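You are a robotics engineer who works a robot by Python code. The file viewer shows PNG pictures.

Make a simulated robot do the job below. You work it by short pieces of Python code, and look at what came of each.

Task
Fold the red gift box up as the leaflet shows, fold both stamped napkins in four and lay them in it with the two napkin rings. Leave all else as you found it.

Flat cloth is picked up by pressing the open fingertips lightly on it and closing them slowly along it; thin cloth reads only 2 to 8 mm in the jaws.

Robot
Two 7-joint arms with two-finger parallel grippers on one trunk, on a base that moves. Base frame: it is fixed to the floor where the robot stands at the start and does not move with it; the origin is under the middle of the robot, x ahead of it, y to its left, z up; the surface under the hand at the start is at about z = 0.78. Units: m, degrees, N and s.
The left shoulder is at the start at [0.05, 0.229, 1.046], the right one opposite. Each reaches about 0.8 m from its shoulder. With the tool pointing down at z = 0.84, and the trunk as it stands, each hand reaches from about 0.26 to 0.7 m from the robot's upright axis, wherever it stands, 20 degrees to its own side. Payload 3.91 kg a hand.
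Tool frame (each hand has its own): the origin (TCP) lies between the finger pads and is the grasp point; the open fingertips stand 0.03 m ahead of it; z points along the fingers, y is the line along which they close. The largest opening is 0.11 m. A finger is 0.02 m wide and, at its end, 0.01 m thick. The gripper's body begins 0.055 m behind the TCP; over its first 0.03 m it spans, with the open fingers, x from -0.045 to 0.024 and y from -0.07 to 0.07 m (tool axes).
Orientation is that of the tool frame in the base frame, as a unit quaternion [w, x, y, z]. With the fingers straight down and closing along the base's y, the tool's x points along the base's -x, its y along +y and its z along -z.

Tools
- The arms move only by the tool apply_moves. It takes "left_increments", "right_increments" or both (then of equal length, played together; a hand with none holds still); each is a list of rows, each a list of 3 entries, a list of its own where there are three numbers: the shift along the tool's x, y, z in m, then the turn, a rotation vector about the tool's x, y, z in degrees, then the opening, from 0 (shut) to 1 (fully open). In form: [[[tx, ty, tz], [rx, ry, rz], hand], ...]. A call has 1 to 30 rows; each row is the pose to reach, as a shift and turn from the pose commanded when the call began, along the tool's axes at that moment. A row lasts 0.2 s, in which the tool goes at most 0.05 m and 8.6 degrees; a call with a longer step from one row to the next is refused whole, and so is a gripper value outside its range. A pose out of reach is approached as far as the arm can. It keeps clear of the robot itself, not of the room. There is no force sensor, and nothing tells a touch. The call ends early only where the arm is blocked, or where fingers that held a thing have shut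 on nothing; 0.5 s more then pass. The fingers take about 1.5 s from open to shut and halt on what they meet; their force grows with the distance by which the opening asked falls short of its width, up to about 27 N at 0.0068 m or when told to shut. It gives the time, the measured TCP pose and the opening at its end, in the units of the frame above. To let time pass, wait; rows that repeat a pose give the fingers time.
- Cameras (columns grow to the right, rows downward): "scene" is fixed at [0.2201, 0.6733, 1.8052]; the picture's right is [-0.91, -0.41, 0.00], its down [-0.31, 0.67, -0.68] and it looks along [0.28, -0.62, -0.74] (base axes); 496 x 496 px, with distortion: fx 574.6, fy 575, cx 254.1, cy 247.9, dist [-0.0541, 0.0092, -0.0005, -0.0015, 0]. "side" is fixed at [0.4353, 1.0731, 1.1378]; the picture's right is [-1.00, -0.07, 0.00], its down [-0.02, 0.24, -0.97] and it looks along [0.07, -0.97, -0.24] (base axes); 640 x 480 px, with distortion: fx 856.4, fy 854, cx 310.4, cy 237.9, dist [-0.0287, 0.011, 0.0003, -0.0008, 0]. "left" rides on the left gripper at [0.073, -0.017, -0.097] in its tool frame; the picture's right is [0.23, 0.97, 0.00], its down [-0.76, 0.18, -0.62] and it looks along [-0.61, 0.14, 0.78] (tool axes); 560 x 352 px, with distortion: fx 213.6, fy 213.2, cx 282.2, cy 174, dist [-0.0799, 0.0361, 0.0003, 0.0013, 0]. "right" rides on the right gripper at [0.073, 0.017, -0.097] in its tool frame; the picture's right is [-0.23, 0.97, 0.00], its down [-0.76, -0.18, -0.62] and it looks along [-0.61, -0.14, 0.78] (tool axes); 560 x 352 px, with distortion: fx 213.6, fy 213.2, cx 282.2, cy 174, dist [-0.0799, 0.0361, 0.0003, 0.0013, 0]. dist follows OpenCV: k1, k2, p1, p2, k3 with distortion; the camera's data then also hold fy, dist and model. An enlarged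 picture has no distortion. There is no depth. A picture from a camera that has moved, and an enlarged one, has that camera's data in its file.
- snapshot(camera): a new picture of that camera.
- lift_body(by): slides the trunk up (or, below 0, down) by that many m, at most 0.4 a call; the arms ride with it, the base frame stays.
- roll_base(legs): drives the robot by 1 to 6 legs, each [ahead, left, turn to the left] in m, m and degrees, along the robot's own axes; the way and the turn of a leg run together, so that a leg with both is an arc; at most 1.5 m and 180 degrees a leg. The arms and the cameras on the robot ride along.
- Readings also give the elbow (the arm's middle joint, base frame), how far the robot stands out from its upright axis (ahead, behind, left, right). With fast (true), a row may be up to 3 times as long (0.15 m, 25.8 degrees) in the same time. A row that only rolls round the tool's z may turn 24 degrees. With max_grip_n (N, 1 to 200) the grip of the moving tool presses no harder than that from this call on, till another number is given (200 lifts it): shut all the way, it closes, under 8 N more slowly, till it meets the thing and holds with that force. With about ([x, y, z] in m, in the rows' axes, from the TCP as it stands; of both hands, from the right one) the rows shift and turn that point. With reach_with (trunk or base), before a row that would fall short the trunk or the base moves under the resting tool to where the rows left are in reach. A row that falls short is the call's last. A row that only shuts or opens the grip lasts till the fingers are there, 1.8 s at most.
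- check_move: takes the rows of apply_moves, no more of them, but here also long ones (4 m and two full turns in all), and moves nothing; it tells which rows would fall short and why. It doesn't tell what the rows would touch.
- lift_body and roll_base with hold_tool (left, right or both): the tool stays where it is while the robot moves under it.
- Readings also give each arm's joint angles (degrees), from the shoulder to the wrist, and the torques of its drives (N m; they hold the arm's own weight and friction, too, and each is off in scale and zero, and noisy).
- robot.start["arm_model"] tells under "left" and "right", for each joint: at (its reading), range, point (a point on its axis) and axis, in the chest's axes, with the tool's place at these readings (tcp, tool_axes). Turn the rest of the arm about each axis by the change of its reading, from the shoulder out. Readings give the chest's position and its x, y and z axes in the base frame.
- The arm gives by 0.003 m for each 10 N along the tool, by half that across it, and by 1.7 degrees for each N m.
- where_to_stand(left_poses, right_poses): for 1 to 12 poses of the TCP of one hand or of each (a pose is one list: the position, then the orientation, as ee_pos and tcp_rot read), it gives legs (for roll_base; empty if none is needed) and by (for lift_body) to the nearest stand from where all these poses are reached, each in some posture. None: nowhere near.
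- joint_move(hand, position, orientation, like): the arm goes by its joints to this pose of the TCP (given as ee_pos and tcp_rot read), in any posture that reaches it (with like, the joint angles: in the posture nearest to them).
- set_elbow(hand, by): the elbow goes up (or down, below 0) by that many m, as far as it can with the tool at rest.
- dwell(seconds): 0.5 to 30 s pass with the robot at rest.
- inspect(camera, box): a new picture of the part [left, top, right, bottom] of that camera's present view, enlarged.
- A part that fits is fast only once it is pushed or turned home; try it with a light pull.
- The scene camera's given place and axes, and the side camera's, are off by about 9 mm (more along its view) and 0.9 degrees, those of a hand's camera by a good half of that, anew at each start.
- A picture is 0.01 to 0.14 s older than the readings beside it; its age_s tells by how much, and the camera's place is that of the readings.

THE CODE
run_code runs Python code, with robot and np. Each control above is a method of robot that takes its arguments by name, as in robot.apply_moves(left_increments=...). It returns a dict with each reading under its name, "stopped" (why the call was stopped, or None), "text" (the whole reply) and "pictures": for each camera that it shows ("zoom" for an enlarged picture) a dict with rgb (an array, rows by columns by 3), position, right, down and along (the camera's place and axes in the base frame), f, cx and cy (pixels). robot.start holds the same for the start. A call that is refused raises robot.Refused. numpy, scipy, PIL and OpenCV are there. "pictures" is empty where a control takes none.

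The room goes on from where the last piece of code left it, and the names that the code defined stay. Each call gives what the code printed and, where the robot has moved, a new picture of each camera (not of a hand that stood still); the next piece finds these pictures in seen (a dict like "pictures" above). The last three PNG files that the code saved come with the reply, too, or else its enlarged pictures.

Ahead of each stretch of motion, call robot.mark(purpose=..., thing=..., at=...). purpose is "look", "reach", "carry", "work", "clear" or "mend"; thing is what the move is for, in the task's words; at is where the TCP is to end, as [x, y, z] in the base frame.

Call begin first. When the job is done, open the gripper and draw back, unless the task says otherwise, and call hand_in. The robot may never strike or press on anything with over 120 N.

Request:
begin()

```text
The code runs in /workdir/runs/start0.
t: 0.0
left_ee_pos: [0.4204, 0.1957, 1.014]
left_tcp_rot: [0.0, 0.002, 1.0, 0.001]
left_finger_gap: 0.1102
left_joint angles: [119.5, 46.2, -98.2, 104.7, 113.0, -97.8, 58.4]
left_joint torques: [16.23, -1.76, 7.1, -1.81, 0.04, -0.02, 0.08]
left_elbow: [0.2511, 0.4389, 1.1561]
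right_ee_pos: [0.4021, -0.2086, 0.9904]
right_tcp_rot: [0.001, 0.001, 1.0, 0.0]
right_finger_gap: 0.1102
right_joint angles: [114.0, 51.2, -93.7, 111.3, -70.6, 98.4, -118.9]
right_joint torques: [10.74, -0.69, 5.21, -0.51, 0.05, 0.06, 0.1]
right_elbow: [0.2419, -0.4579, 1.1299]
trunk travel left (down, up): [-0.266, 0.237]
robot x, y, heading: [0.005, 0.0038, -0.1]
stands out: [0.47, 0.3, 0.5, 0.52]
chest position: [0.0001, 0.0, 1.0459]
chest axes: [[1.0, 0.0, 0.0], [0.0, 1.0, 0.0], [0.0, 0.0, 1.0]]
at 0 s; pictures: scene, right, left, side
```

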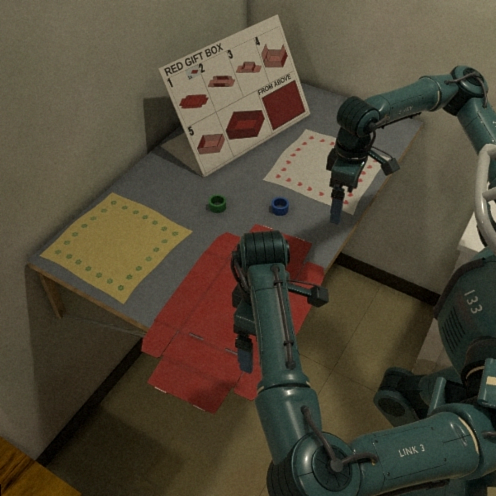

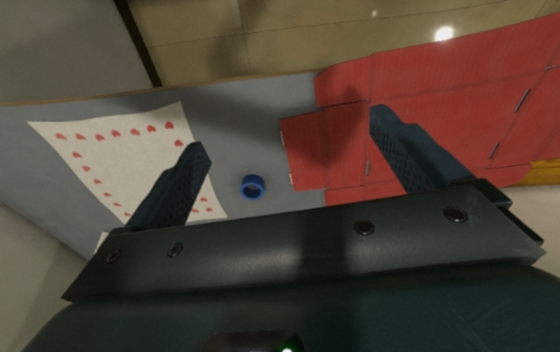

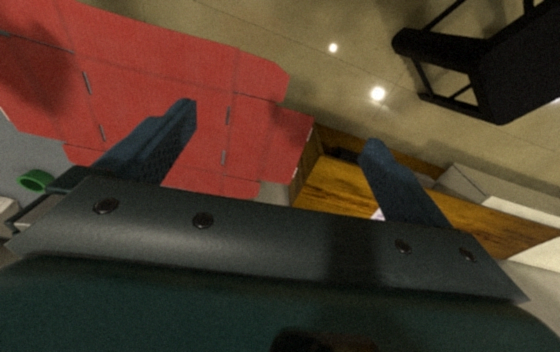

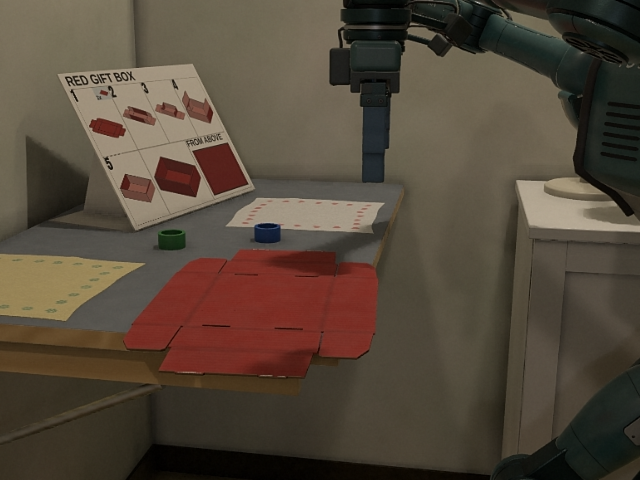

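```python
from PIL import Image
import cv2
def sv(r,name):
    p=r['pictures']['zoom']; Image.fromarray(p['rgb']).save(name); return p
r=robot.inspect(camera='scene',box=[150,10,320,180]); print(r['text']); z1=sv(r,'z1.png')
r=robot.inspect(camera='side',box=[50,55,260,235]); z2=sv(r,'z2.png')
r=robot.inspect(camera='side',box=[110,230,400,400]); z3=sv(r,'z3.png')
print(robot.start.keys()); print(robot.start['arm_model'])
print({k:(v if k!='rgb' else v.shape) for k,v in z1.items()})
```

```text
2.88 times; it has an f, cx and cy of its own
dict_keys(['stopped', 'text', 't', 'left_ee_pos', 'left_tcp_rot', 'left_finger_gap', 'left_joint angles', 'left_joint torques', 'left_elbow', 'right_ee_pos', 'right_tcp_rot', 'right_finger_gap', 'right_joint angles', 'right_joint torques', 'right_elbow', 'trunk travel left (down, up)', 'robot x, y, heading', 'stands out', 'chest position', 'chest axes', 'pictures', 'arm_model'])
{'left': {'at': [119.54, 46.17, -98.2, 104.73, 113.03, -97.76, 58.41], 'range': [[-66.0, 170.0], [-23.0, 147.0], [-147.0, 147.0], [2.0, 144.0], [-164.0, 164.0], [-115.0, 115.0], [-172.0, 172.0]], 'point': [[0.05, 0.1646, 0.0], [0.05, 0.229, 0.0], [0.106, 0.2961, 0.0318], [0.2506, 0.4389, 0.1104], [0.3153, 0.3681, 0.131], [0.4205, 0.1955, 0.1583], [0.4204, 0.1956, 0.1033]], 'axis': [[0.0, -1.0, 0.0], [-0.4931, 0.0, 0.87], [-0.6025, -0.7213, -0.3415], [0.3986, 0.0988, -0.9118], [-0.5156, 0.8463, -0.1337], [-0.854, -0.5203, -0.0006], [0.0002, -0.0015, 1.0]], 'slides': [False, False, False, False, False, False, False], 'tcp': [0.4204, 0.1957, -0.0317], 'tool_axes': [[-1.0, 0.0041, 0.0002], [0.0041, 1.0, 0.0015], [-0.0002, 0.0015, -1.0]]}, 'right': {'at': [113.96, 51.24, -93.72, 111.35, -70.56, 98.38, -118.85], 'range': [[-66.0, 170.0], [-23.0, 147.0], [-147.0, 147.0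], [2.0, 144.0], [-164.0, 164.0], [-115.0, 115.0], [-172.0, 172.0]], 'point': [[0.05, -0.1646, 0.0], [0.05, -0.229, 0.0], [0.1032, -0.3015, 0.0236], [0.2421, -0.4582, 0.0839], [0.3041, -0.3851, 0.1046], [0.4017, -0.2085, 0.1345], [0.4018, -0.2085, 0.0795]], 'axis': [[0.0, -1.0, 0.0], [0.4061, 0.0, -0.9138], [0.5721, -0.7798, 0.2542], [-0.359, 0.0407, 0.9325], [0.4786, 0.8657, 0.1465], [-0.8751, 0.484, -0.0011], [0.0013, 0.0001, -1.0]], 'slides': [False, False, False, False, False, False, False], 'tcp': [0.4019, -0.2085, -0.0555], 'tool_axes': [[-1.0, 0.0016, -0.0013], [0.0016, 1.0, 0.0001], [0.0013, 0.0001, -1.0]]}}
{'position': array([0.2201, 0.6733, 1.8052]), 'right': array([-0.9103, -0.414 ,  0.    ]), 'down': array([-0.3051,  0.6708, -0.676 ]), 'along': array([ 0.2799, -0.6153, -0.7369]), 'f': 1654.7, 'cx': 303.0, 'cy': 691.3, 'age_s': 0.038, 'rgb': (496, 496, 3)}
at 0 s; pictures: z1.png, z2.png, z3.png
```

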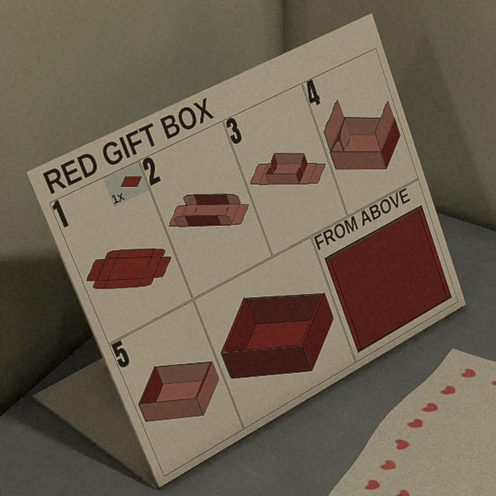

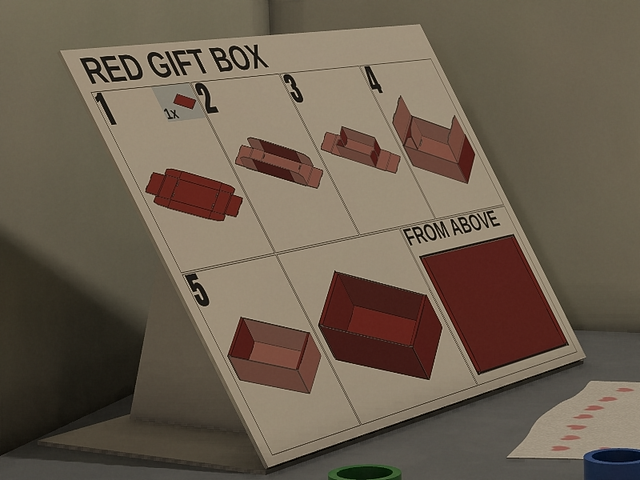

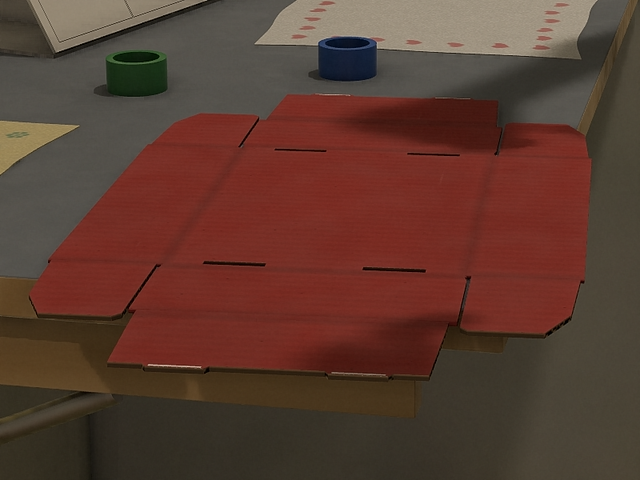

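```python
r=robot.inspect(camera='side',box=[110,85,190,145]); sv(r,'z1.png')
r=robot.inspect(camera='side',box=[150,80,230,140]); sv(r,'z2.png')
r=robot.inspect(camera='scene',box=[200,25,295,120]); sv(r,'z3.png')
```

```text
at 0 s; pictures: z1.png, z2.png, z3.png
```

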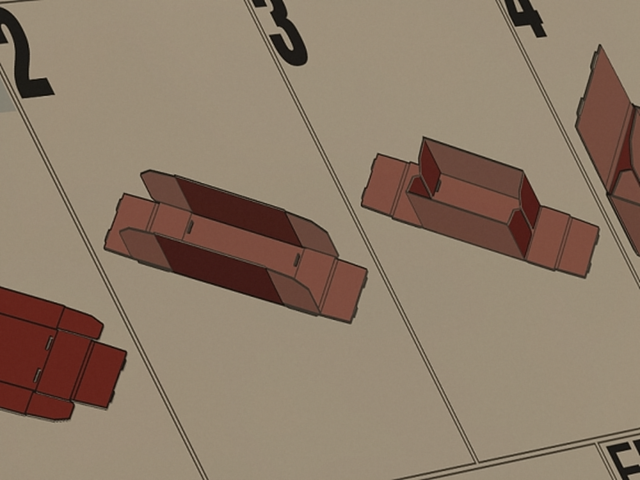

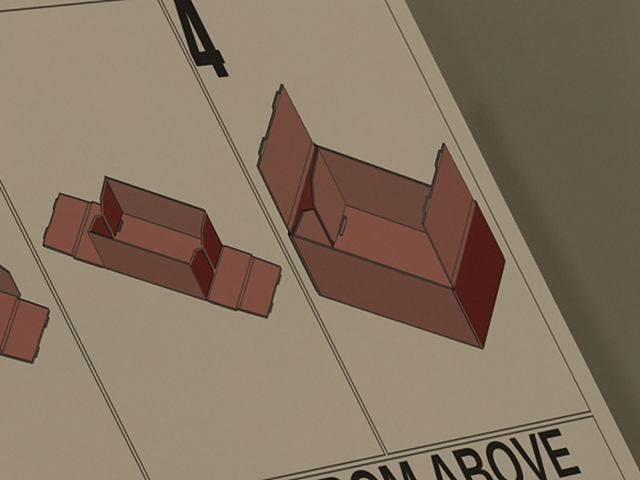

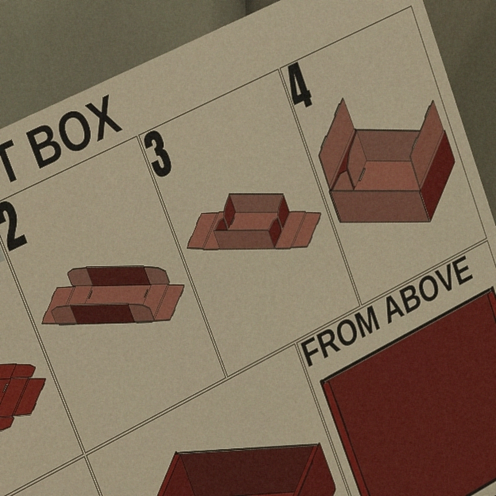

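```python
from scipy.spatial.transform import Rotation as Rot
def ray(p,u,v):
    if 'dist' in p and p['dist'] is not None:
        K=np.array([[p['f'],0,p['cx']],[0,p.get('fy',p['f']),p['cy']],[0,0,1.]])
        x,y=cv2.undistortPoints(np.array([[[u,v]]],float),K,np.array(p['dist'],float))[0,0]
    else:
        x=(u-p['cx'])/p['f']; y=(v-p['cy'])/p.get('fy',p['f'])
    d=np.array(p['along'])+x*np.array(p['right'])+y*np.array(p['down'])
    return np.array(p['position'],float),d/np.linalg.norm(d)
def onz(p,u,v,z):
    o,d=ray(p,u,v); return o+d*(z-o[2])/d[2]
def proj(p,X):
    X=np.atleast_2d(np.array(X,float))-p['position']
    c=np.stack([X@p['right'],X@p['down'],X@p['along']],1)
    if 'dist' in p and p['dist'] is not None:
        K=np.array([[p['f'],0,p['cx']],[0,p.get('fy',p['f']),p['cy']],[0,0,1.]])
        return cv2.projectPoints(c,np.zeros(3),np.zeros(3),K,np.array(p['dist'],float))[0][:,0]
    return np.stack([p['cx']+p['f']*c[:,0]/c[:,2],p['cy']+p.get('fy',p['f'])*c[:,1]/c[:,2]],1)
def tri(*obs):
    A=np.zeros((3,3));b=np.zeros(3)
    for p,u,v in obs:
        o,d=ray(p,u,v);M=np.eye(3)-np.outer(d,d);A+=M;b+=M@o
    X=np.linalg.solve(A,b)
    return X,[float(np.linalg.norm(np.cross(X-ray(*ob)[0],ray(*ob)[1]))) for ob in obs]
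def zoom(cam,box,name=None):
    r=robot.inspect(camera=cam,box=[int(b) for b in box]);p=r['pictures']['zoom']
    if name: Image.fromarray(p['rgb']).save(name)
    return p
np.set_printoptions(precision=4,suppress=True)
P0=robot.start['pictures']
print({k:(v if k!='rgb' else v.shape) for k,v in P0['scene'].items()})
def ortho(p,x0,x1,y0,y1,z,s=1500,name=None,grid=0.05):
    # top-down: rows = -x (ahead up), cols = -y (left is left)
    H=int((x1-x0)*s);W=int((y1-y0)*s)
    xs=x1-(np.arange(H)+.5)/s; ys=y1-(np.arange(W)+.5)/s
    X,Y=np.meshgrid(xs,ys,indexing='ij')
    pts=np.stack([X.ravel(),Y.ravel(),np.full(X.size,z)],1)
    uv=proj(p,pts).reshape(H,W,2).astype(np.float32)
    im=cv2.remap(p['rgb'],uv[...,0],uv[...,1],cv2.INTER_CUBIC)
    im=np.clip(im.astype(float)*1.5,0,255).astype(np.uint8)
    if grid:
        for x in np.arange(np.ceil(x0/grid)*grid,x1,grid):
            r=int((x1-x)*s);cv2.line(im,(0,r),(12,r),(0,255,255),1);cv2.putText(im,'%.2f'%x,(14,r+4),0,0.4,(0,255,255),1)
            for y in np.arange(np.ceil(y0/grid)*grid,y1,grid):
                c=int((y1-y)*s);cv2.drawMarker(im,(c,r),(0,255,255),cv2.MARKER_CROSS,5,1)
        for y in np.arange(np.ceil(y0/grid)*grid,y1,grid):
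            c=int((y1-y)*s);cv2.line(im,(c,0),(c,12),(0,255,255),1);cv2.putText(im,'%.2f'%y,(c-16,24),0,0.4,(0,255,255),1)
    if name: Image.fromarray(im).save(name)
    return im
zs=zoom('scene',[130,205,345,420],'z1.png')
ortho(P0['scene'],0.25,1.1,-0.7,0.5,0.78,s=900,name='z2.png',grid=0.1);
zd=zoom('side',[110,230,400,400])
ortho(zd,0.3,0.75,-0.2,0.4,0.78,s=1600,name='z3.png');
```

```text
{'position': array([0.2201, 0.6733, 1.8052]), 'right': array([-0.9103, -0.414 ,  0.    ]), 'down': array([-0.3051,  0.6708, -0.676 ]), 'along': array([ 0.2799, -0.6153, -0.7369]), 'f': 574.6, 'cx': 254.1, 'cy': 247.9, 'fy': 575.0, 'dist': array([-0.0541,  0.0092, -0.0005, -0.0015,  0.    ]), 'model': 'radial', 'age_s': 0.038, 'rgb': (496, 496, 3)}
at 0 s; pictures: z1.png, z2.png, z3.png
```

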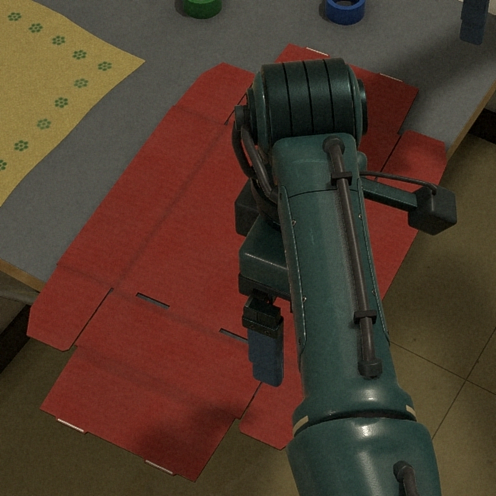

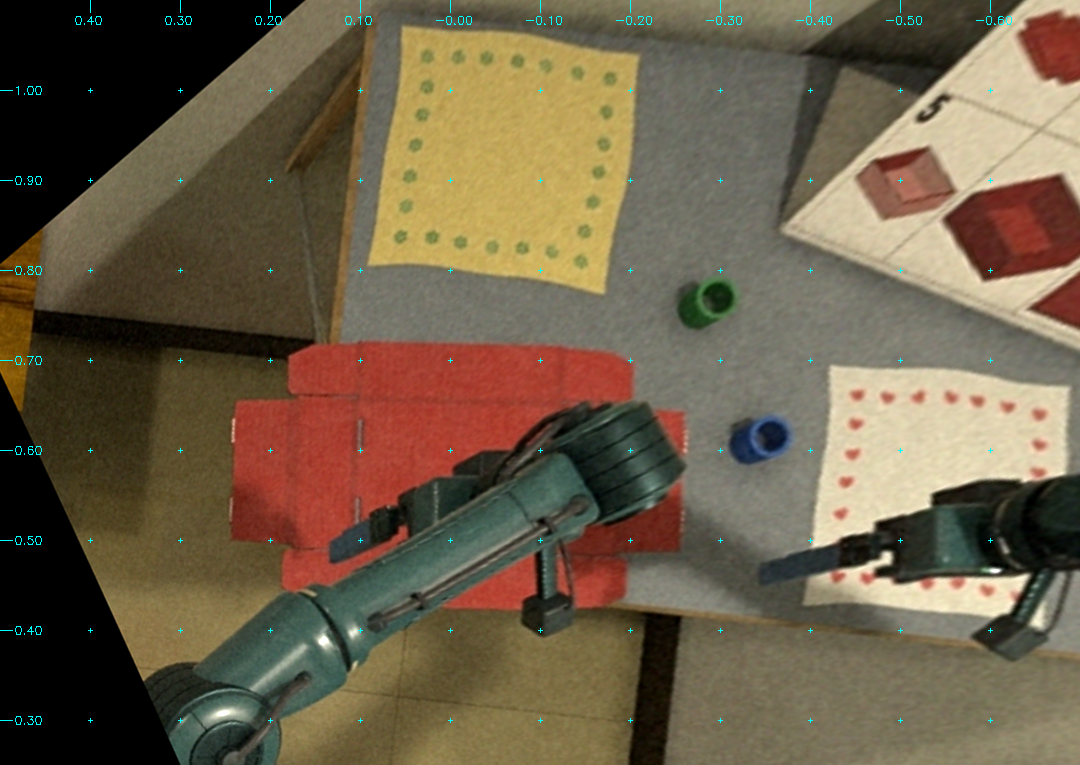

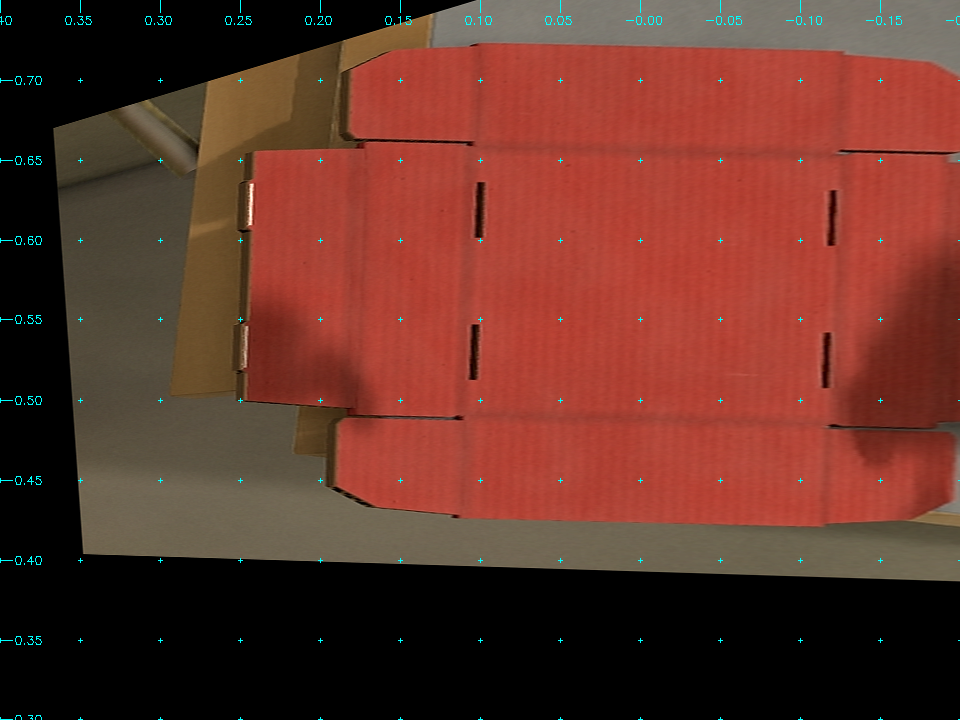

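```python
zg=zoom('side',[280,0,520,190],'z1.png')
zb=zoom('side',[400,100,640,480],'z2.png')
zc=zoom('scene',[300,200,496,496],'z3.png')
print(proj(zg,[[0.4021,-0.2086,0.9904],[0.4021,-0.1536,0.9604],[0.4021,-0.2636,0.9604]]))
print(proj(P0['side'],[[0.4021,-0.2086,0.9904],[0.4021,-0.1536,0.9604],[0.4021,-0.2636,0.9604],[0.4204,0.1957,1.014],[0.4204,0.25,.984],[0.4204,0.14,.984]]))
print(proj(P0['scene'],[[0.4021,-0.1536,0.9604],[0.4021,-0.2636,0.9604],[0.4204,0.25,.984],[0.4204,0.14,.984]]))
```

```text
[[301.1244 316.437 ]
 [302.1302 380.0676]
 [297.9281 354.5695]]
[[392.8956 125.0695]
 [393.3189 150.3518]
 [391.636  140.2174]
 [384.7369 147.2767]
 [384.8903 185.6988]
 [383.4586 167.2877]]
[[339.7963 228.8952]
 [355.9482 196.0791]
 [249.6502 378.5496]
 [276.3851 326.9925]]
at 0 s; pictures: z1.png, z2.png, z3.png
```

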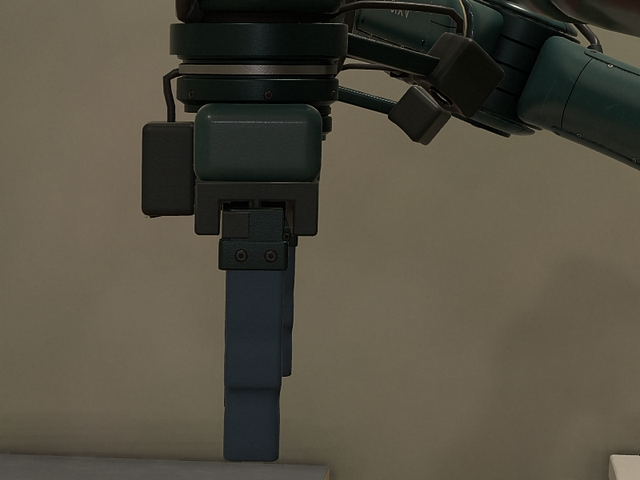

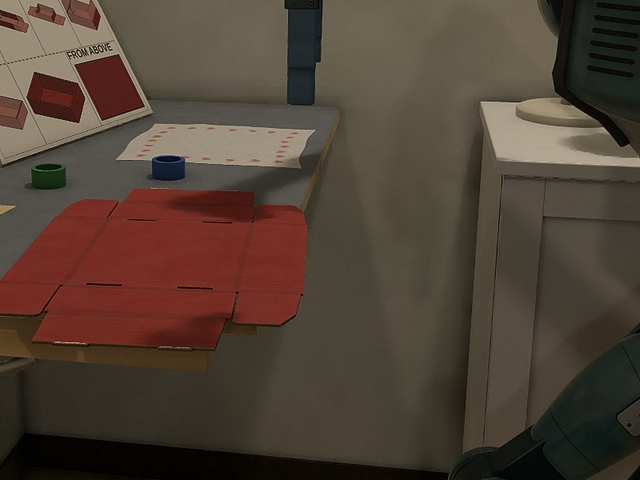

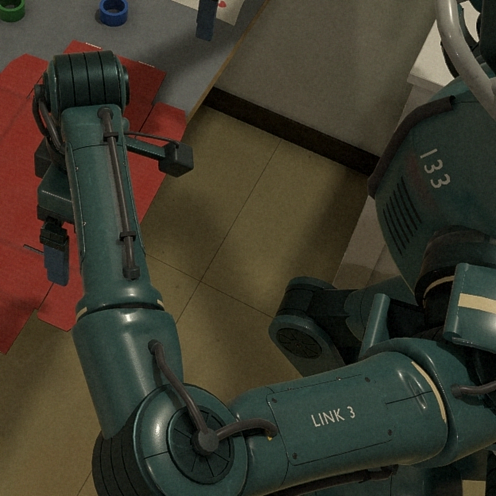

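```python
def show(p,name,gain=1.6,up=2,marks=None):
    im=np.clip(p['rgb'].astype(float)*gain,0,255).astype(np.uint8)
    im=cv2.resize(im,None,fx=up,fy=up,interpolation=cv2.INTER_CUBIC)
    if marks is not None:
        for u,v in marks: cv2.drawMarker(im,(int(round((u+.5)*up-.5)),int(round((v+.5)*up-.5))),(0,255,255),cv2.MARKER_CROSS,7,1)
    Image.fromarray(im).save(name)
A={}
A['L1']=zoom('left',[40,0,340,210]); show(A['L1'],'z1.png')
A['R1']=zoom('right',[230,20,560,230]); show(A['R1'],'z2.png')
A['S1']=zoom('side',[115,235,390,385]); show(A['S1'],'z3.png')
for k in A: print(k,{kk:(v if kk!='rgb' else v.shape) for kk,v in A[k].items()})
```

```text
L1 {'position': array([0.3477, 0.1785, 1.1116]), 'right': array([-0.2233,  0.9748,  0.0021]), 'down': array([0.7631, 0.1735, 0.6226]), 'along': array([ 0.6065,  0.1406, -0.7826]), 'f': 339.5, 'cx': 433.7, 'cy': 290.2, 'age_s': 0.029, 'rgb': (350, 560, 3)}
R1 {'position': array([ 0.3293, -0.1915,  1.0876]), 'right': array([0.229 , 0.9734, 0.0004]), 'down': array([ 0.7611, -0.1793,  0.6234]), 'along': array([ 0.6069, -0.1424, -0.782 ]), 'f': 342.3, 'cx': 96.1, 'cy': 257.9, 'age_s': 0.046, 'rgb': (350, 560, 3)}
S1 {'position': array([0.4353, 1.0731, 1.1378]), 'right': array([-0.9975, -0.07  ,  0.    ]), 'down': array([-0.0171,  0.2434, -0.9698]), 'along': array([ 0.0679, -0.9674, -0.244 ]), 'f': 1990.2, 'cx': 454.7, 'cy': 71.6, 'age_s': 0.028, 'rgb': (480, 640, 3)}
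at 0 s; pictures: z1.png, z2.png, z3.png
```

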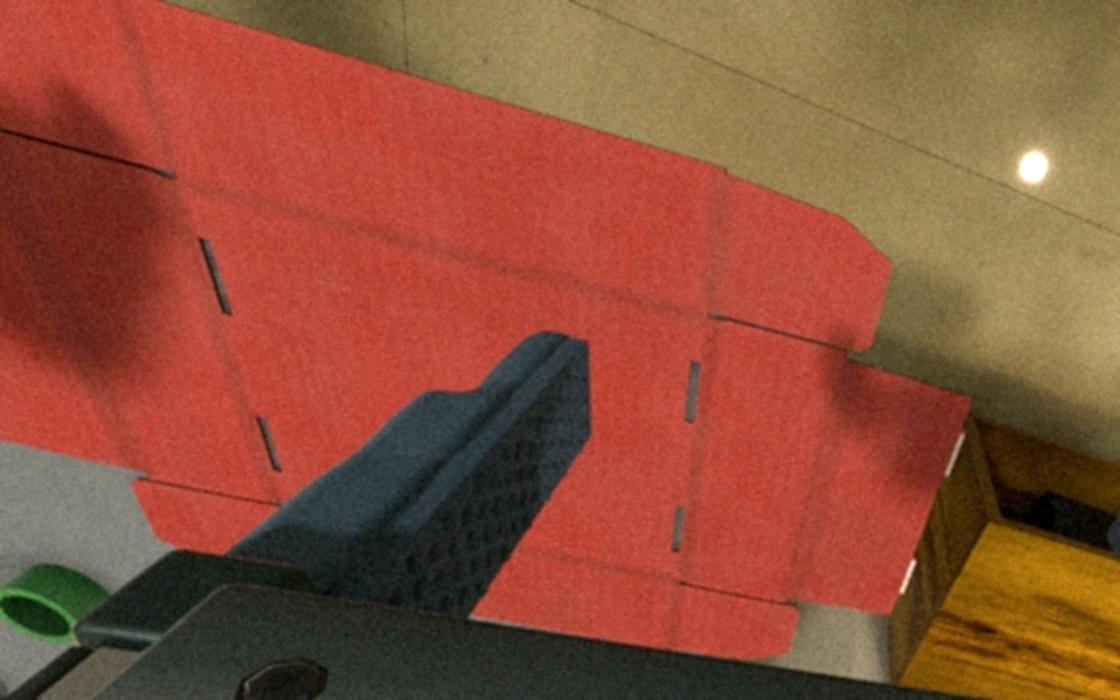

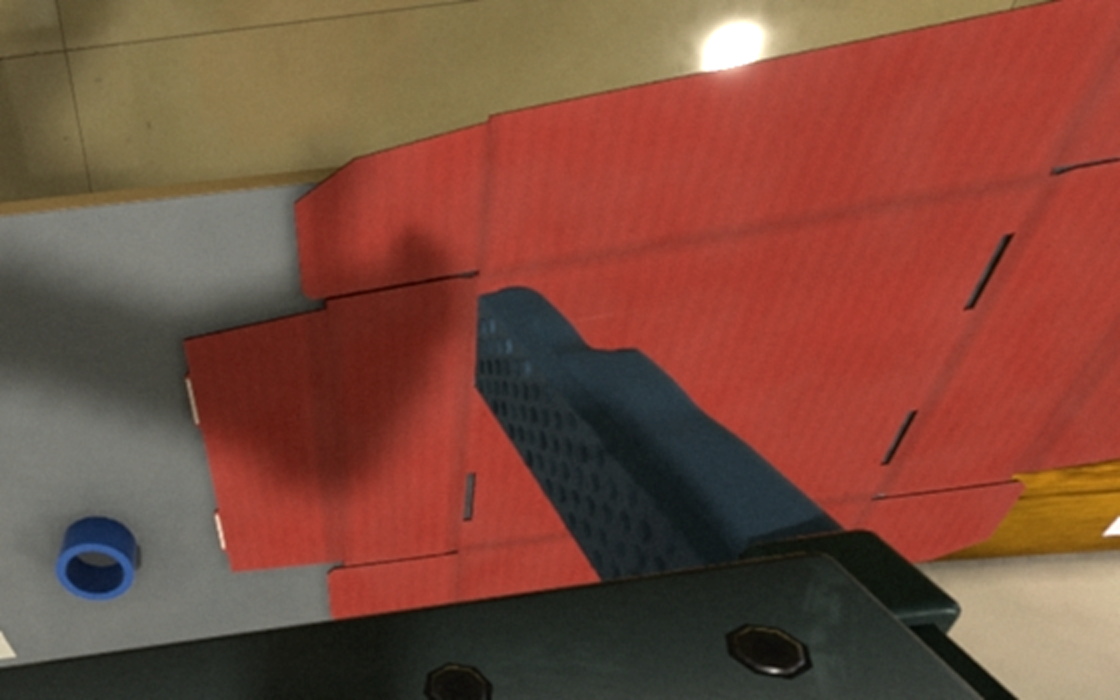

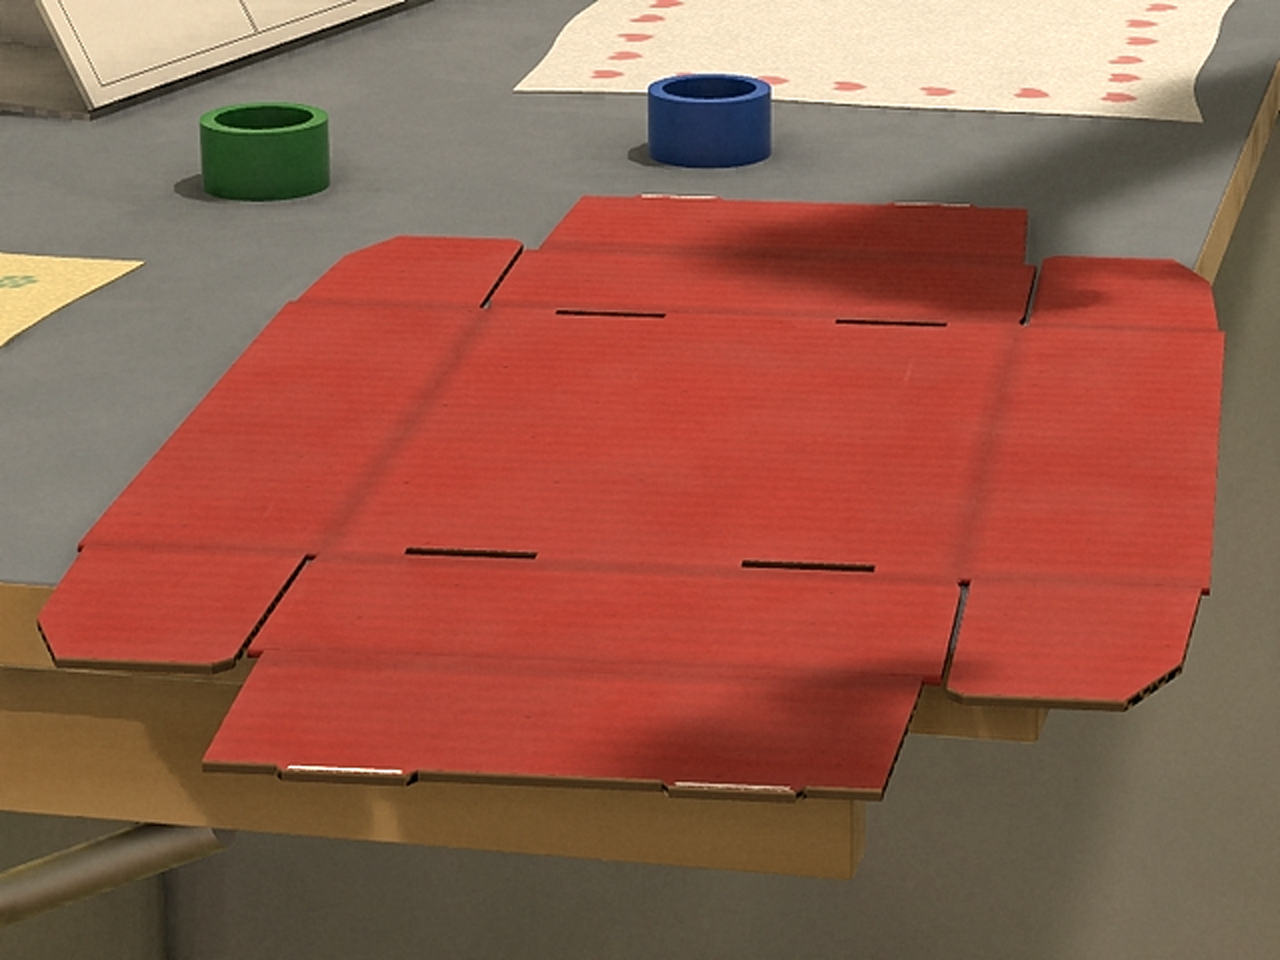

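```python
A['L2']=zoom('left',[150,70,430,200]); 
A['R2']=zoom('right',[150,70,430,200]);
def tips(sgn=None,gap=0.11): return [[sx*0.01,sy*gap/2,0.03] for sy in (-1,1) for sx in (1,-1)]
def TR(pos,q): return np.array(pos,float),Rot.from_quat([q[1],q[2],q[3],q[0]]).as_matrix()
pL,RL=TR(robot.start['left_ee_pos'],robot.start['left_tcp_rot']);pR,RR=TR(robot.start['right_ee_pos'],robot.start['right_tcp_rot'])
mL=proj(A['L2'],pL+np.array(tips())@RL.T); mR=proj(A['R2'],pR+np.array(tips())@RR.T)
print(mL*2,mR*2)
show(A['L2'],'z1.png',gain=2.2,marks=mL);show(A['R2'],'z2.png',gain=2.2,marks=mR)
A['C1']=zoom('scene',[135,180,370,415]); 
m=proj(A['C1'],np.vstack([pL+np.array(tips())@RL.T,pR+np.array(tips())@RR.T])); print(m*2)
show(A['C1'],'z3.png',gain=2,up=2,marks=m)
```

```text
[[213.9527 269.1523]
 [214.6134 375.579 ]
 [840.8483 402.5132]
 [794.0273 488.5165]] [[219.5443 403.3848]
 [266.3277 489.4961]
 [847.7415 269.9244]
 [846.868  376.4898]]
[[617.6213 627.7374]
 [572.8328 610.8427]
 [505.6933 845.7033]
 [458.3063 826.2382]
 [948.5171  73.7346]
 [911.5561  62.8477]
 [880.7403 212.091 ]
 [841.9903 199.9299]]
at 0 s; pictures: z1.png, z2.png, z3.png
```

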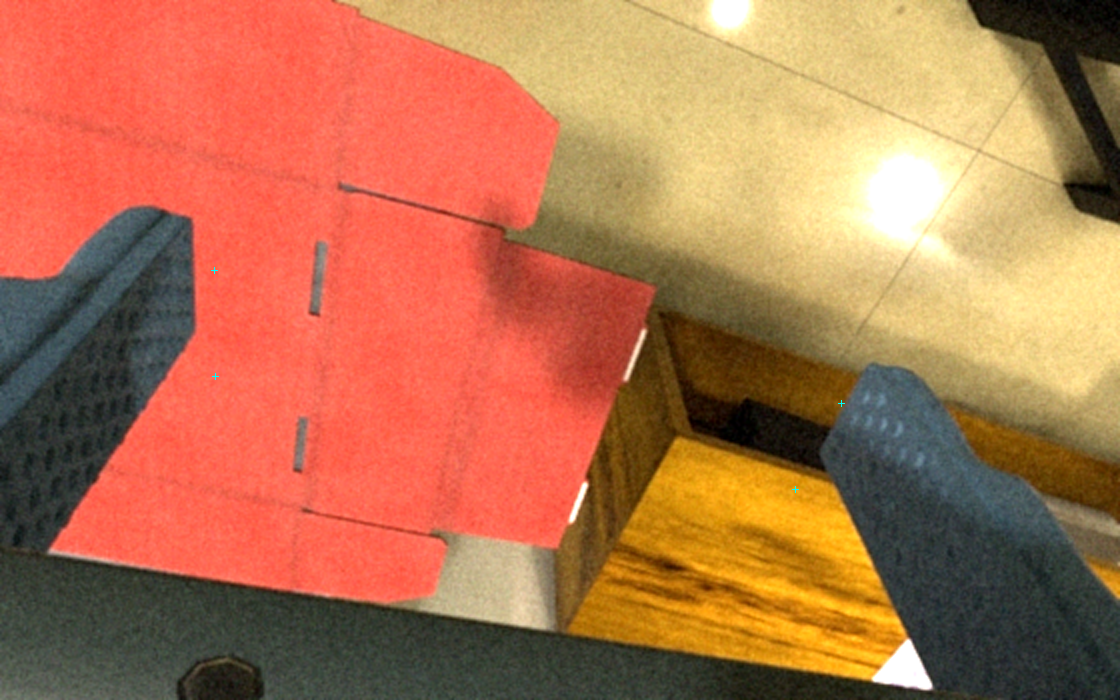

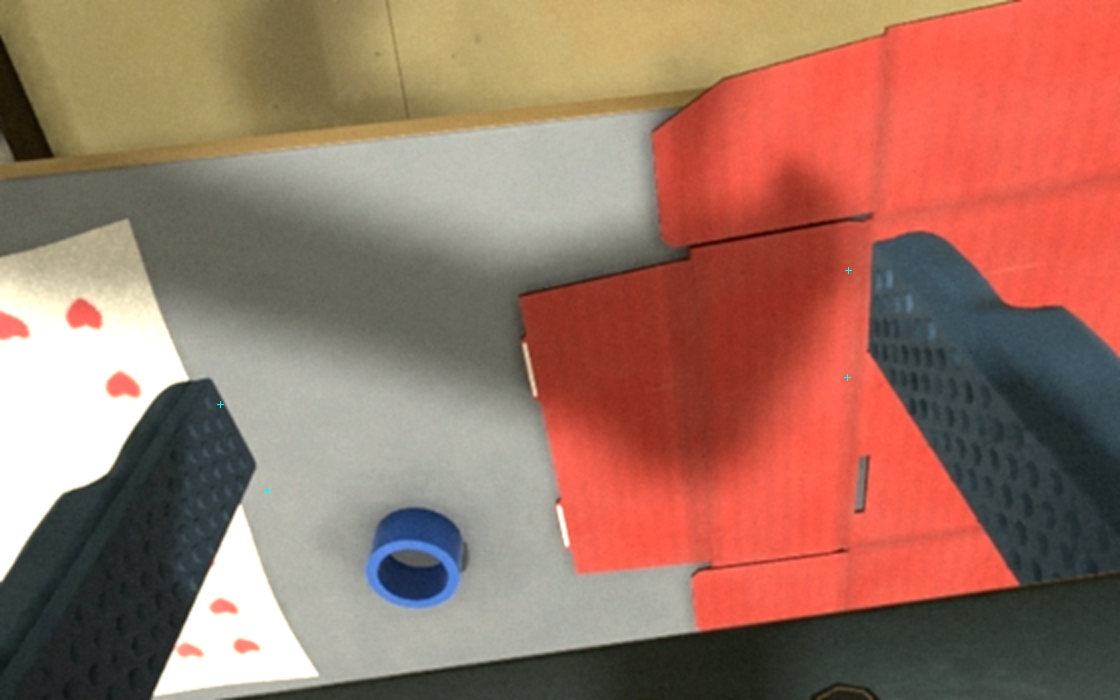

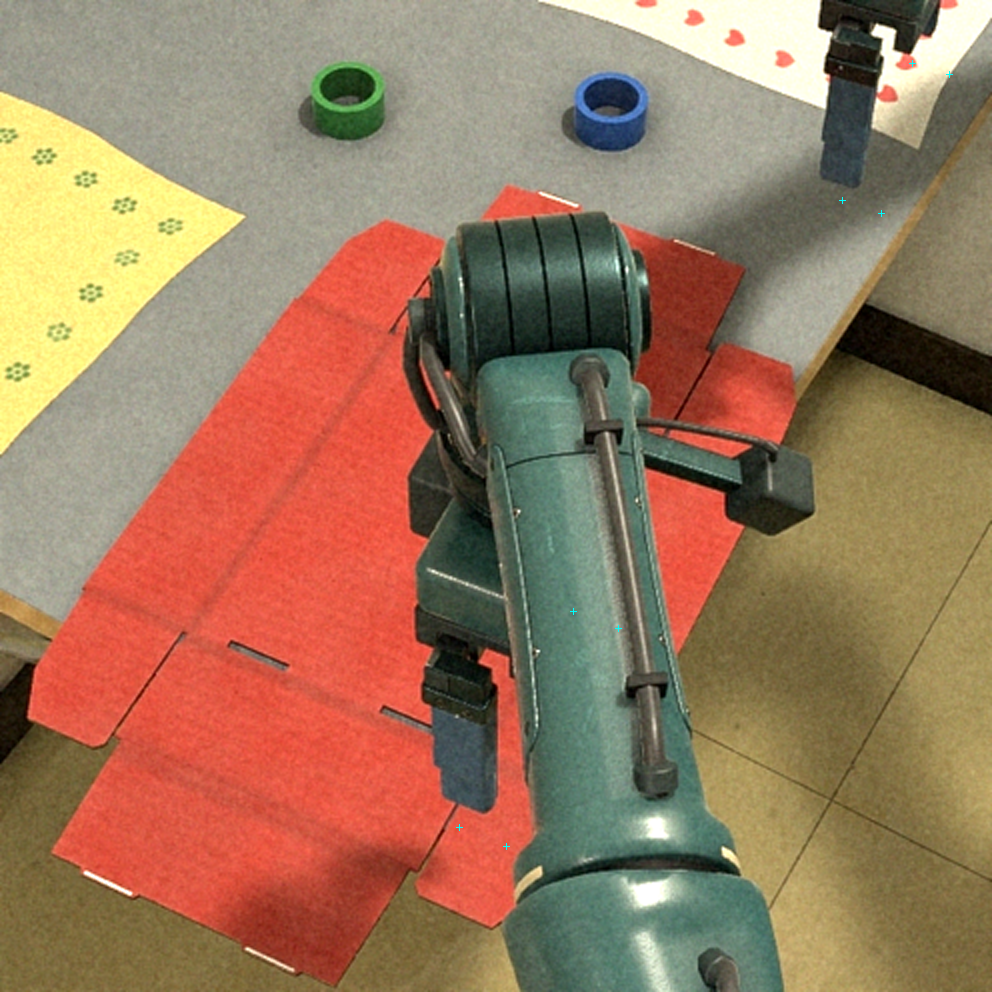

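```python
from scipy.optimize import least_squares
def d2(u,v): return ((u+.5)/2-.5,(v+.5)/2-.5)
def corr(p,c):
    # c: 3 shift (cam axes right,down,along), 3 rotvec (cam axes)
    B=np.stack([p['right'],p['down'],p['along']],1)
    q=dict(p); q['position']=p['position']+B@c[:3]
    B2=B@Rot.from_rotvec(c[3:]).as_matrix()
    q['right'],q['down'],q['along']=B2[:,0],B2[:,1],B2[:,2]
    return q
names=['cx','cy','yaw','z','s1','s2','sb','wa','wb','ia','ib','bx','by','bz','gx','gy']
x0=np.array([0.573,-0.007,-0.026,0.78,0.028,0.062,0.11,0.148,0.115,0.078,0.25,0.6,-0.33,0.805,0.76,-0.28])
def model(x,name):
    d=dict(zip(names,x)); c,s=np.cos(d['yaw']),np.sin(d['yaw'])
    if name=='blue': return np.array([d['bx'],d['by'],d['bz']])
    if name=='green': return np.array([d['gx'],d['gy'],d['bz']])
    k,sa,sb=name; sa={'f':1,'n':-1}[sa]; sb={'l':1,'r':-1}[sb]
    a,b={'i':(d['s1'],d['sb']),'o':(d['s2'],d['sb']),'w':(d['wa'],d['wb']),'e':(d['ia'],d['ib'])}[k]
    a*=sa;b*=sb
    return np.array([d['cx']+c*a-s*b,d['cy']+s*a+c*b,d['z']])
A['G']=zg
obs=[('L1','onl',695,361),('L1','inl',690,421),('L1','ifl',679,507),('L1','ofl',676,551),('L1','onr',203,238),('L1','inr',228,314),('L1','ifr',262,417),('L1','ofr',278,471),('L1','wnl',726,168),('L1','enl',971,398),('L1','efl',891,613),
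('R1','onl',1010,233),('R1','inl',969,309),('R1','ifl',914,410),('R1','ofl',884,464),('R1','ifr',471,473),('R1','ofr',468,520),('R1','wnr',489,115),('R1','enr',184,339),('R1','efr',232,571),('R1','blue',97,570),
('S1','ofl',406,551),('S1','ifl',537,555),('S1','inl',742,564),('S1','onl',874,568),('S1','ofr',556,312),('S1','ifr',665,315),('S1','inr',836,321),('S1','onr',946,324),('S1','wnl',1210,590),('S1','wnr',1225,332),('S1','wfl',78,546),('S1','wfr',287,302),('S1','efl',203,763),('S1','enl',883,791),('S1','efr',582,196),('S1','enr',1028,209),('S1','blue',710,88),('S1','green',264,117),
('C1','ofl',229,644),('C1','ifl',288,668),('C1','inl',381,709),('C1','efl',53,853),('C1','enl',335,986),('C1','efr',507,185),('C1','enr',745,269),('C1','wfl',81,590),('C1','wfr',293,297),('C1','blue',611,96),('C1','green',347,86)]
# fingertips: (pic, hand, tool point, u, v, sigma)
fobs=[('L2','l',[0.01,-0.055,0.03],191,217,3),('L2','l',[-0.01,-0.055,0.03],196,332,3),('L2','l',[0.01,0.055,0.03],868,364,3),('L2','l',[-0.01,0.055,0.03],821,455,3),
('R2','r',[0.01,-0.055,0.03],210,379,3),('R2','r',[-0.01,-0.055,0.03],256,466,3),('R2','r',[0.01,0.055,0.03],874,243,3),('R2','r',[-0.01,0.055,0.03],868,352,3),
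('C1','l',[0,0.062,0.029],467,806,4),('C1','r',[0,0.062,0.029],841,183,4),
('G','l',[0,0.060,0.03],251.5*2+.5,461.5*2+.5,3),('G','l',[0,-0.058,0.03],268*2,376*2,30)]
cam={'L1':0,'L2':0,'R1':1,'R2':1,'S1':2,'G':2,'C1':3}
def res(v):
    x=v[:16];C=v[16:40].reshape(4,6);T=v[40:46].reshape(2,3);r=[]
    def cp(k):
        q=corr(A[k],C[cam[k]])
        if cam[k]<2: q['position']=q['position']+T[cam[k]]
        return q
    Q={k:cp(k) for k in cam}
    for k,n,u,w in obs: r+=list((proj(Q[k],model(x,n))[0]-d2(u,w))/0.8)
    for k,h,t,u,w,s in fobs[:-1]:
        X=(pL+RL@t+T[0]) if h=='l' else (pR+RR@t+T[1])
        r+=list((proj(Q[k],X)[0]-d2(u,w))/(s/2))
    sg=np.array([[.004,.004,.008,.006,.006,.006]]*2+[[.006,.006,.012,.01,.01,.01]]*2)
    r+=list((C/sg).ravel())+list(T.ravel()/0.002)
    return np.array(r)
sol=least_squares(res,np.r_[x0,np.zeros(30)],x_scale=0.01)
v=sol.x;print(dict(zip(names,v[:16].round(4))));print(v[16:40].reshape(4,6));print(v[40:]);r=res(v);print(np.abs(r).max(),r.std())
cov=np.linalg.inv(sol.jac.T@sol.jac);print(np.sqrt(np.diag(cov))[:16])
print(r[:2*len(obs)].reshape(-1,2).round(1).tolist()); print(r[2*len(obs):].round(1))
```

```text
{'cx': np.float64(0.5531), 'cy': np.float64(0.0136), 'yaw': np.float64(-0.0359), 'z': np.float64(0.7823), 's1': np.float64(0.0265), 's2': np.float64(0.0601), 'sb': np.float64(0.1068), 'wa': np.float64(0.145), 'wb': np.float64(0.1112), 'ia': np.float64(0.0761), 'ib': np.float64(0.244), 'bx': np.float64(0.5841), 'by': np.float64(-0.3055), 'bz': np.float64(0.8034), 'gx': np.float64(0.7331), 'gy': np.float64(-0.2503)}
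[[ 0.0003  0.0043  0.0097 -0.009  -0.0078  0.0007]
 [-0.0003  0.002   0.0067 -0.0089 -0.0013 -0.0121]
 [ 0.0006  0.001   0.0037 -0.0035  0.0133 -0.0021]
 [-0.0003 -0.0001 -0.0035 -0.0154  0.0059  0.0048]]
[-0.0001 -0.0023 -0.0002  0.0002  0.0023  0.0003]
2.0239727762123394 0.6240931119322867
[0.0018 0.0015 0.0023 0.002  0.0002 0.0004 0.0005 0.0008 0.0006 0.0005
 0.0011 0.0022 0.0024 0.0021 0.0027 0.0026]
[[-0.1, -0.6], [-0.9, 0.5], [0.6, -0.8], [-0.5, 0.6], [0.1, 0.2], [-0.0, 0.2], [-0.6, -0.5], [0.7, 0.4], [-0.2, -0.7], [0.8, -0.0], [-0.6, 1.4], [-0.2, -0.2], [-0.3, -0.3], [-0.1, -0.2], [0.2, 0.2], [0.5, -0.3], [-0.1, 0.0], [0.4, -0.2], [0.1, 0.5], [0.4, 0.2], [-0.6, 0.9], [0.4, 0.6], [-0.4, 1.2], [0.2, 0.5], [0.0, 1.1], [0.1, 0.3], [-0.4, 0.7], [0.0, 0.4], [-0.2, 0.7], [-0.0, -0.8], [0.1, -1.3], [-0.5, -0.3], [1.0, -1.4], [0.2, -0.8], [-0.3, -0.1], [0.1, -0.2], [-0.5, -0.1], [0.1, -0.1], [-0.1, 0.0], [0.1, 0.1], [-0.4, 0.7], [0.1, 0.3], [-0.6, -0.2], [0.3, 0.2], [-0.4, -0.5], [-0.2, -0.5], [0.3, -0.7], [1.0, -0.2], [-0.1, 1.3], [0.1, 0.0]]
[ 0.8 -0.6  0.4  0.6  0.4 -0.6 -1.3  0.6 -0.3 -1.   0.8  0.6 -0.5 -0.8
  0.   1.1 -0.1 -0.3 -0.2 -1.1  0.1 -0.6  0.1  1.1  1.2 -1.5 -1.3  0.1
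 -0.1  0.5  0.8 -1.5 -0.2 -2.   0.1  0.2  0.3 -0.4  1.3 -0.2 -0.  -0.
 -0.3 -1.5  0.6  0.5 -0.  -1.2 -0.1  0.1  1.2  0.1]
at 0 s; pictures: none, as the robot has not moved
```

```python
CC={'left':v[16:22].copy(),'right':v[22:28].copy(),'side':v[28:34].copy(),'scene':v[34:40].copy()}
TO={'left':v[40:43].copy(),'right':v[43:46].copy()}
def cal(p,c):
    q=corr(p,CC[c]); return q
def Z(c,box,name=None,gain=1.6,up=2):
    p=cal(zoom(c,box),c)
    if name: show(p,name,gain=gain,up=up)
    return p
def bx(a,b,z=0.7823,c=(0.5531,0.0136),yaw=-0.0359):
    return np.array([c[0]+np.cos(yaw)*a-np.sin(yaw)*b,c[1]+np.sin(yaw)*a+np.cos(yaw)*b,z])
def orthob(p,a0,a1,b0,b1,z,s=3000,name=None,grid=0.02,c=(0.5531,0.0136),yaw=-0.0359,gain=1.5):
    H=int((a1-a0)*s);W=int((b1-b0)*s)
    xs=a1-(np.arange(H)+.5)/s; ys=b1-(np.arange(W)+.5)/s
    X,Y=np.meshgrid(xs,ys,indexing='ij')
    pts=np.stack([c[0]+np.cos(yaw)*X.ravel()-np.sin(yaw)*Y.ravel(),c[1]+np.sin(yaw)*X.ravel()+np.cos(yaw)*Y.ravel(),np.full(X.size,z)],1)
    uv=proj(p,pts).reshape(H,W,2).astype(np.float32)
    im=cv2.remap(p['rgb'],uv[...,0],uv[...,1],cv2.INTER_CUBIC)
    im=np.clip(im.astype(float)*gain,0,255).astype(np.uint8)
    for x in np.arange(np.ceil(a0/grid)*grid,a1,grid):
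        r=int((a1-x)*s);cv2.putText(im,'%.2f'%x,(2,r+4),0,0.4,(0,255,255),1)
        for y in np.arange(np.ceil(b0/grid)*grid,b1,grid):
            cc=int((b1-y)*s);cv2.drawMarker(im,(cc,r),(0,255,255),cv2.MARKER_CROSS,5,1)
    for y in np.arange(np.ceil(b0/grid)*grid,b1,grid):
        cc=int((b1-y)*s);cv2.putText(im,'%.2f'%y,(cc-16,12),0,0.4,(0,255,255),1)
    if name: Image.fromarray(im).save(name)
    return im
pz=Z('scene',[135,310,245,420])
orthob(pz,-0.08,0.18,0.06,0.27,0.7823,s=4000,name='z1.png',gain=2)
ortho(cal(P0['scene'],'scene'),0.25,1.2,-1.0,0.4,0.7795,s=900,name='z2.png',grid=0.1);
ortho(cal(P0['scene'],'scene'),-0.4,1.5,-1.3,1.0,0.0,s=500,name='z3.png',grid=0.1);
ps=cal(A['S1'],'side')
# table near-left corner (lower edge) etc.
print(onz(ps,*d2(1040,742),0.7795-0.022), onz(ps,*d2(0,583),0.7795), onz(ps,*d2(1200,265),0.7795), onz(ps,*d2(1275,70),0.7795))
```

```text
[0.4533 0.1718 0.7575] [0.7163 0.1404 0.7795] [ 0.4108 -0.1729  0.7795] [ 0.378  -0.4516  0.7795]
at 0 s; pictures: z1.png, z2.png, z3.png
```

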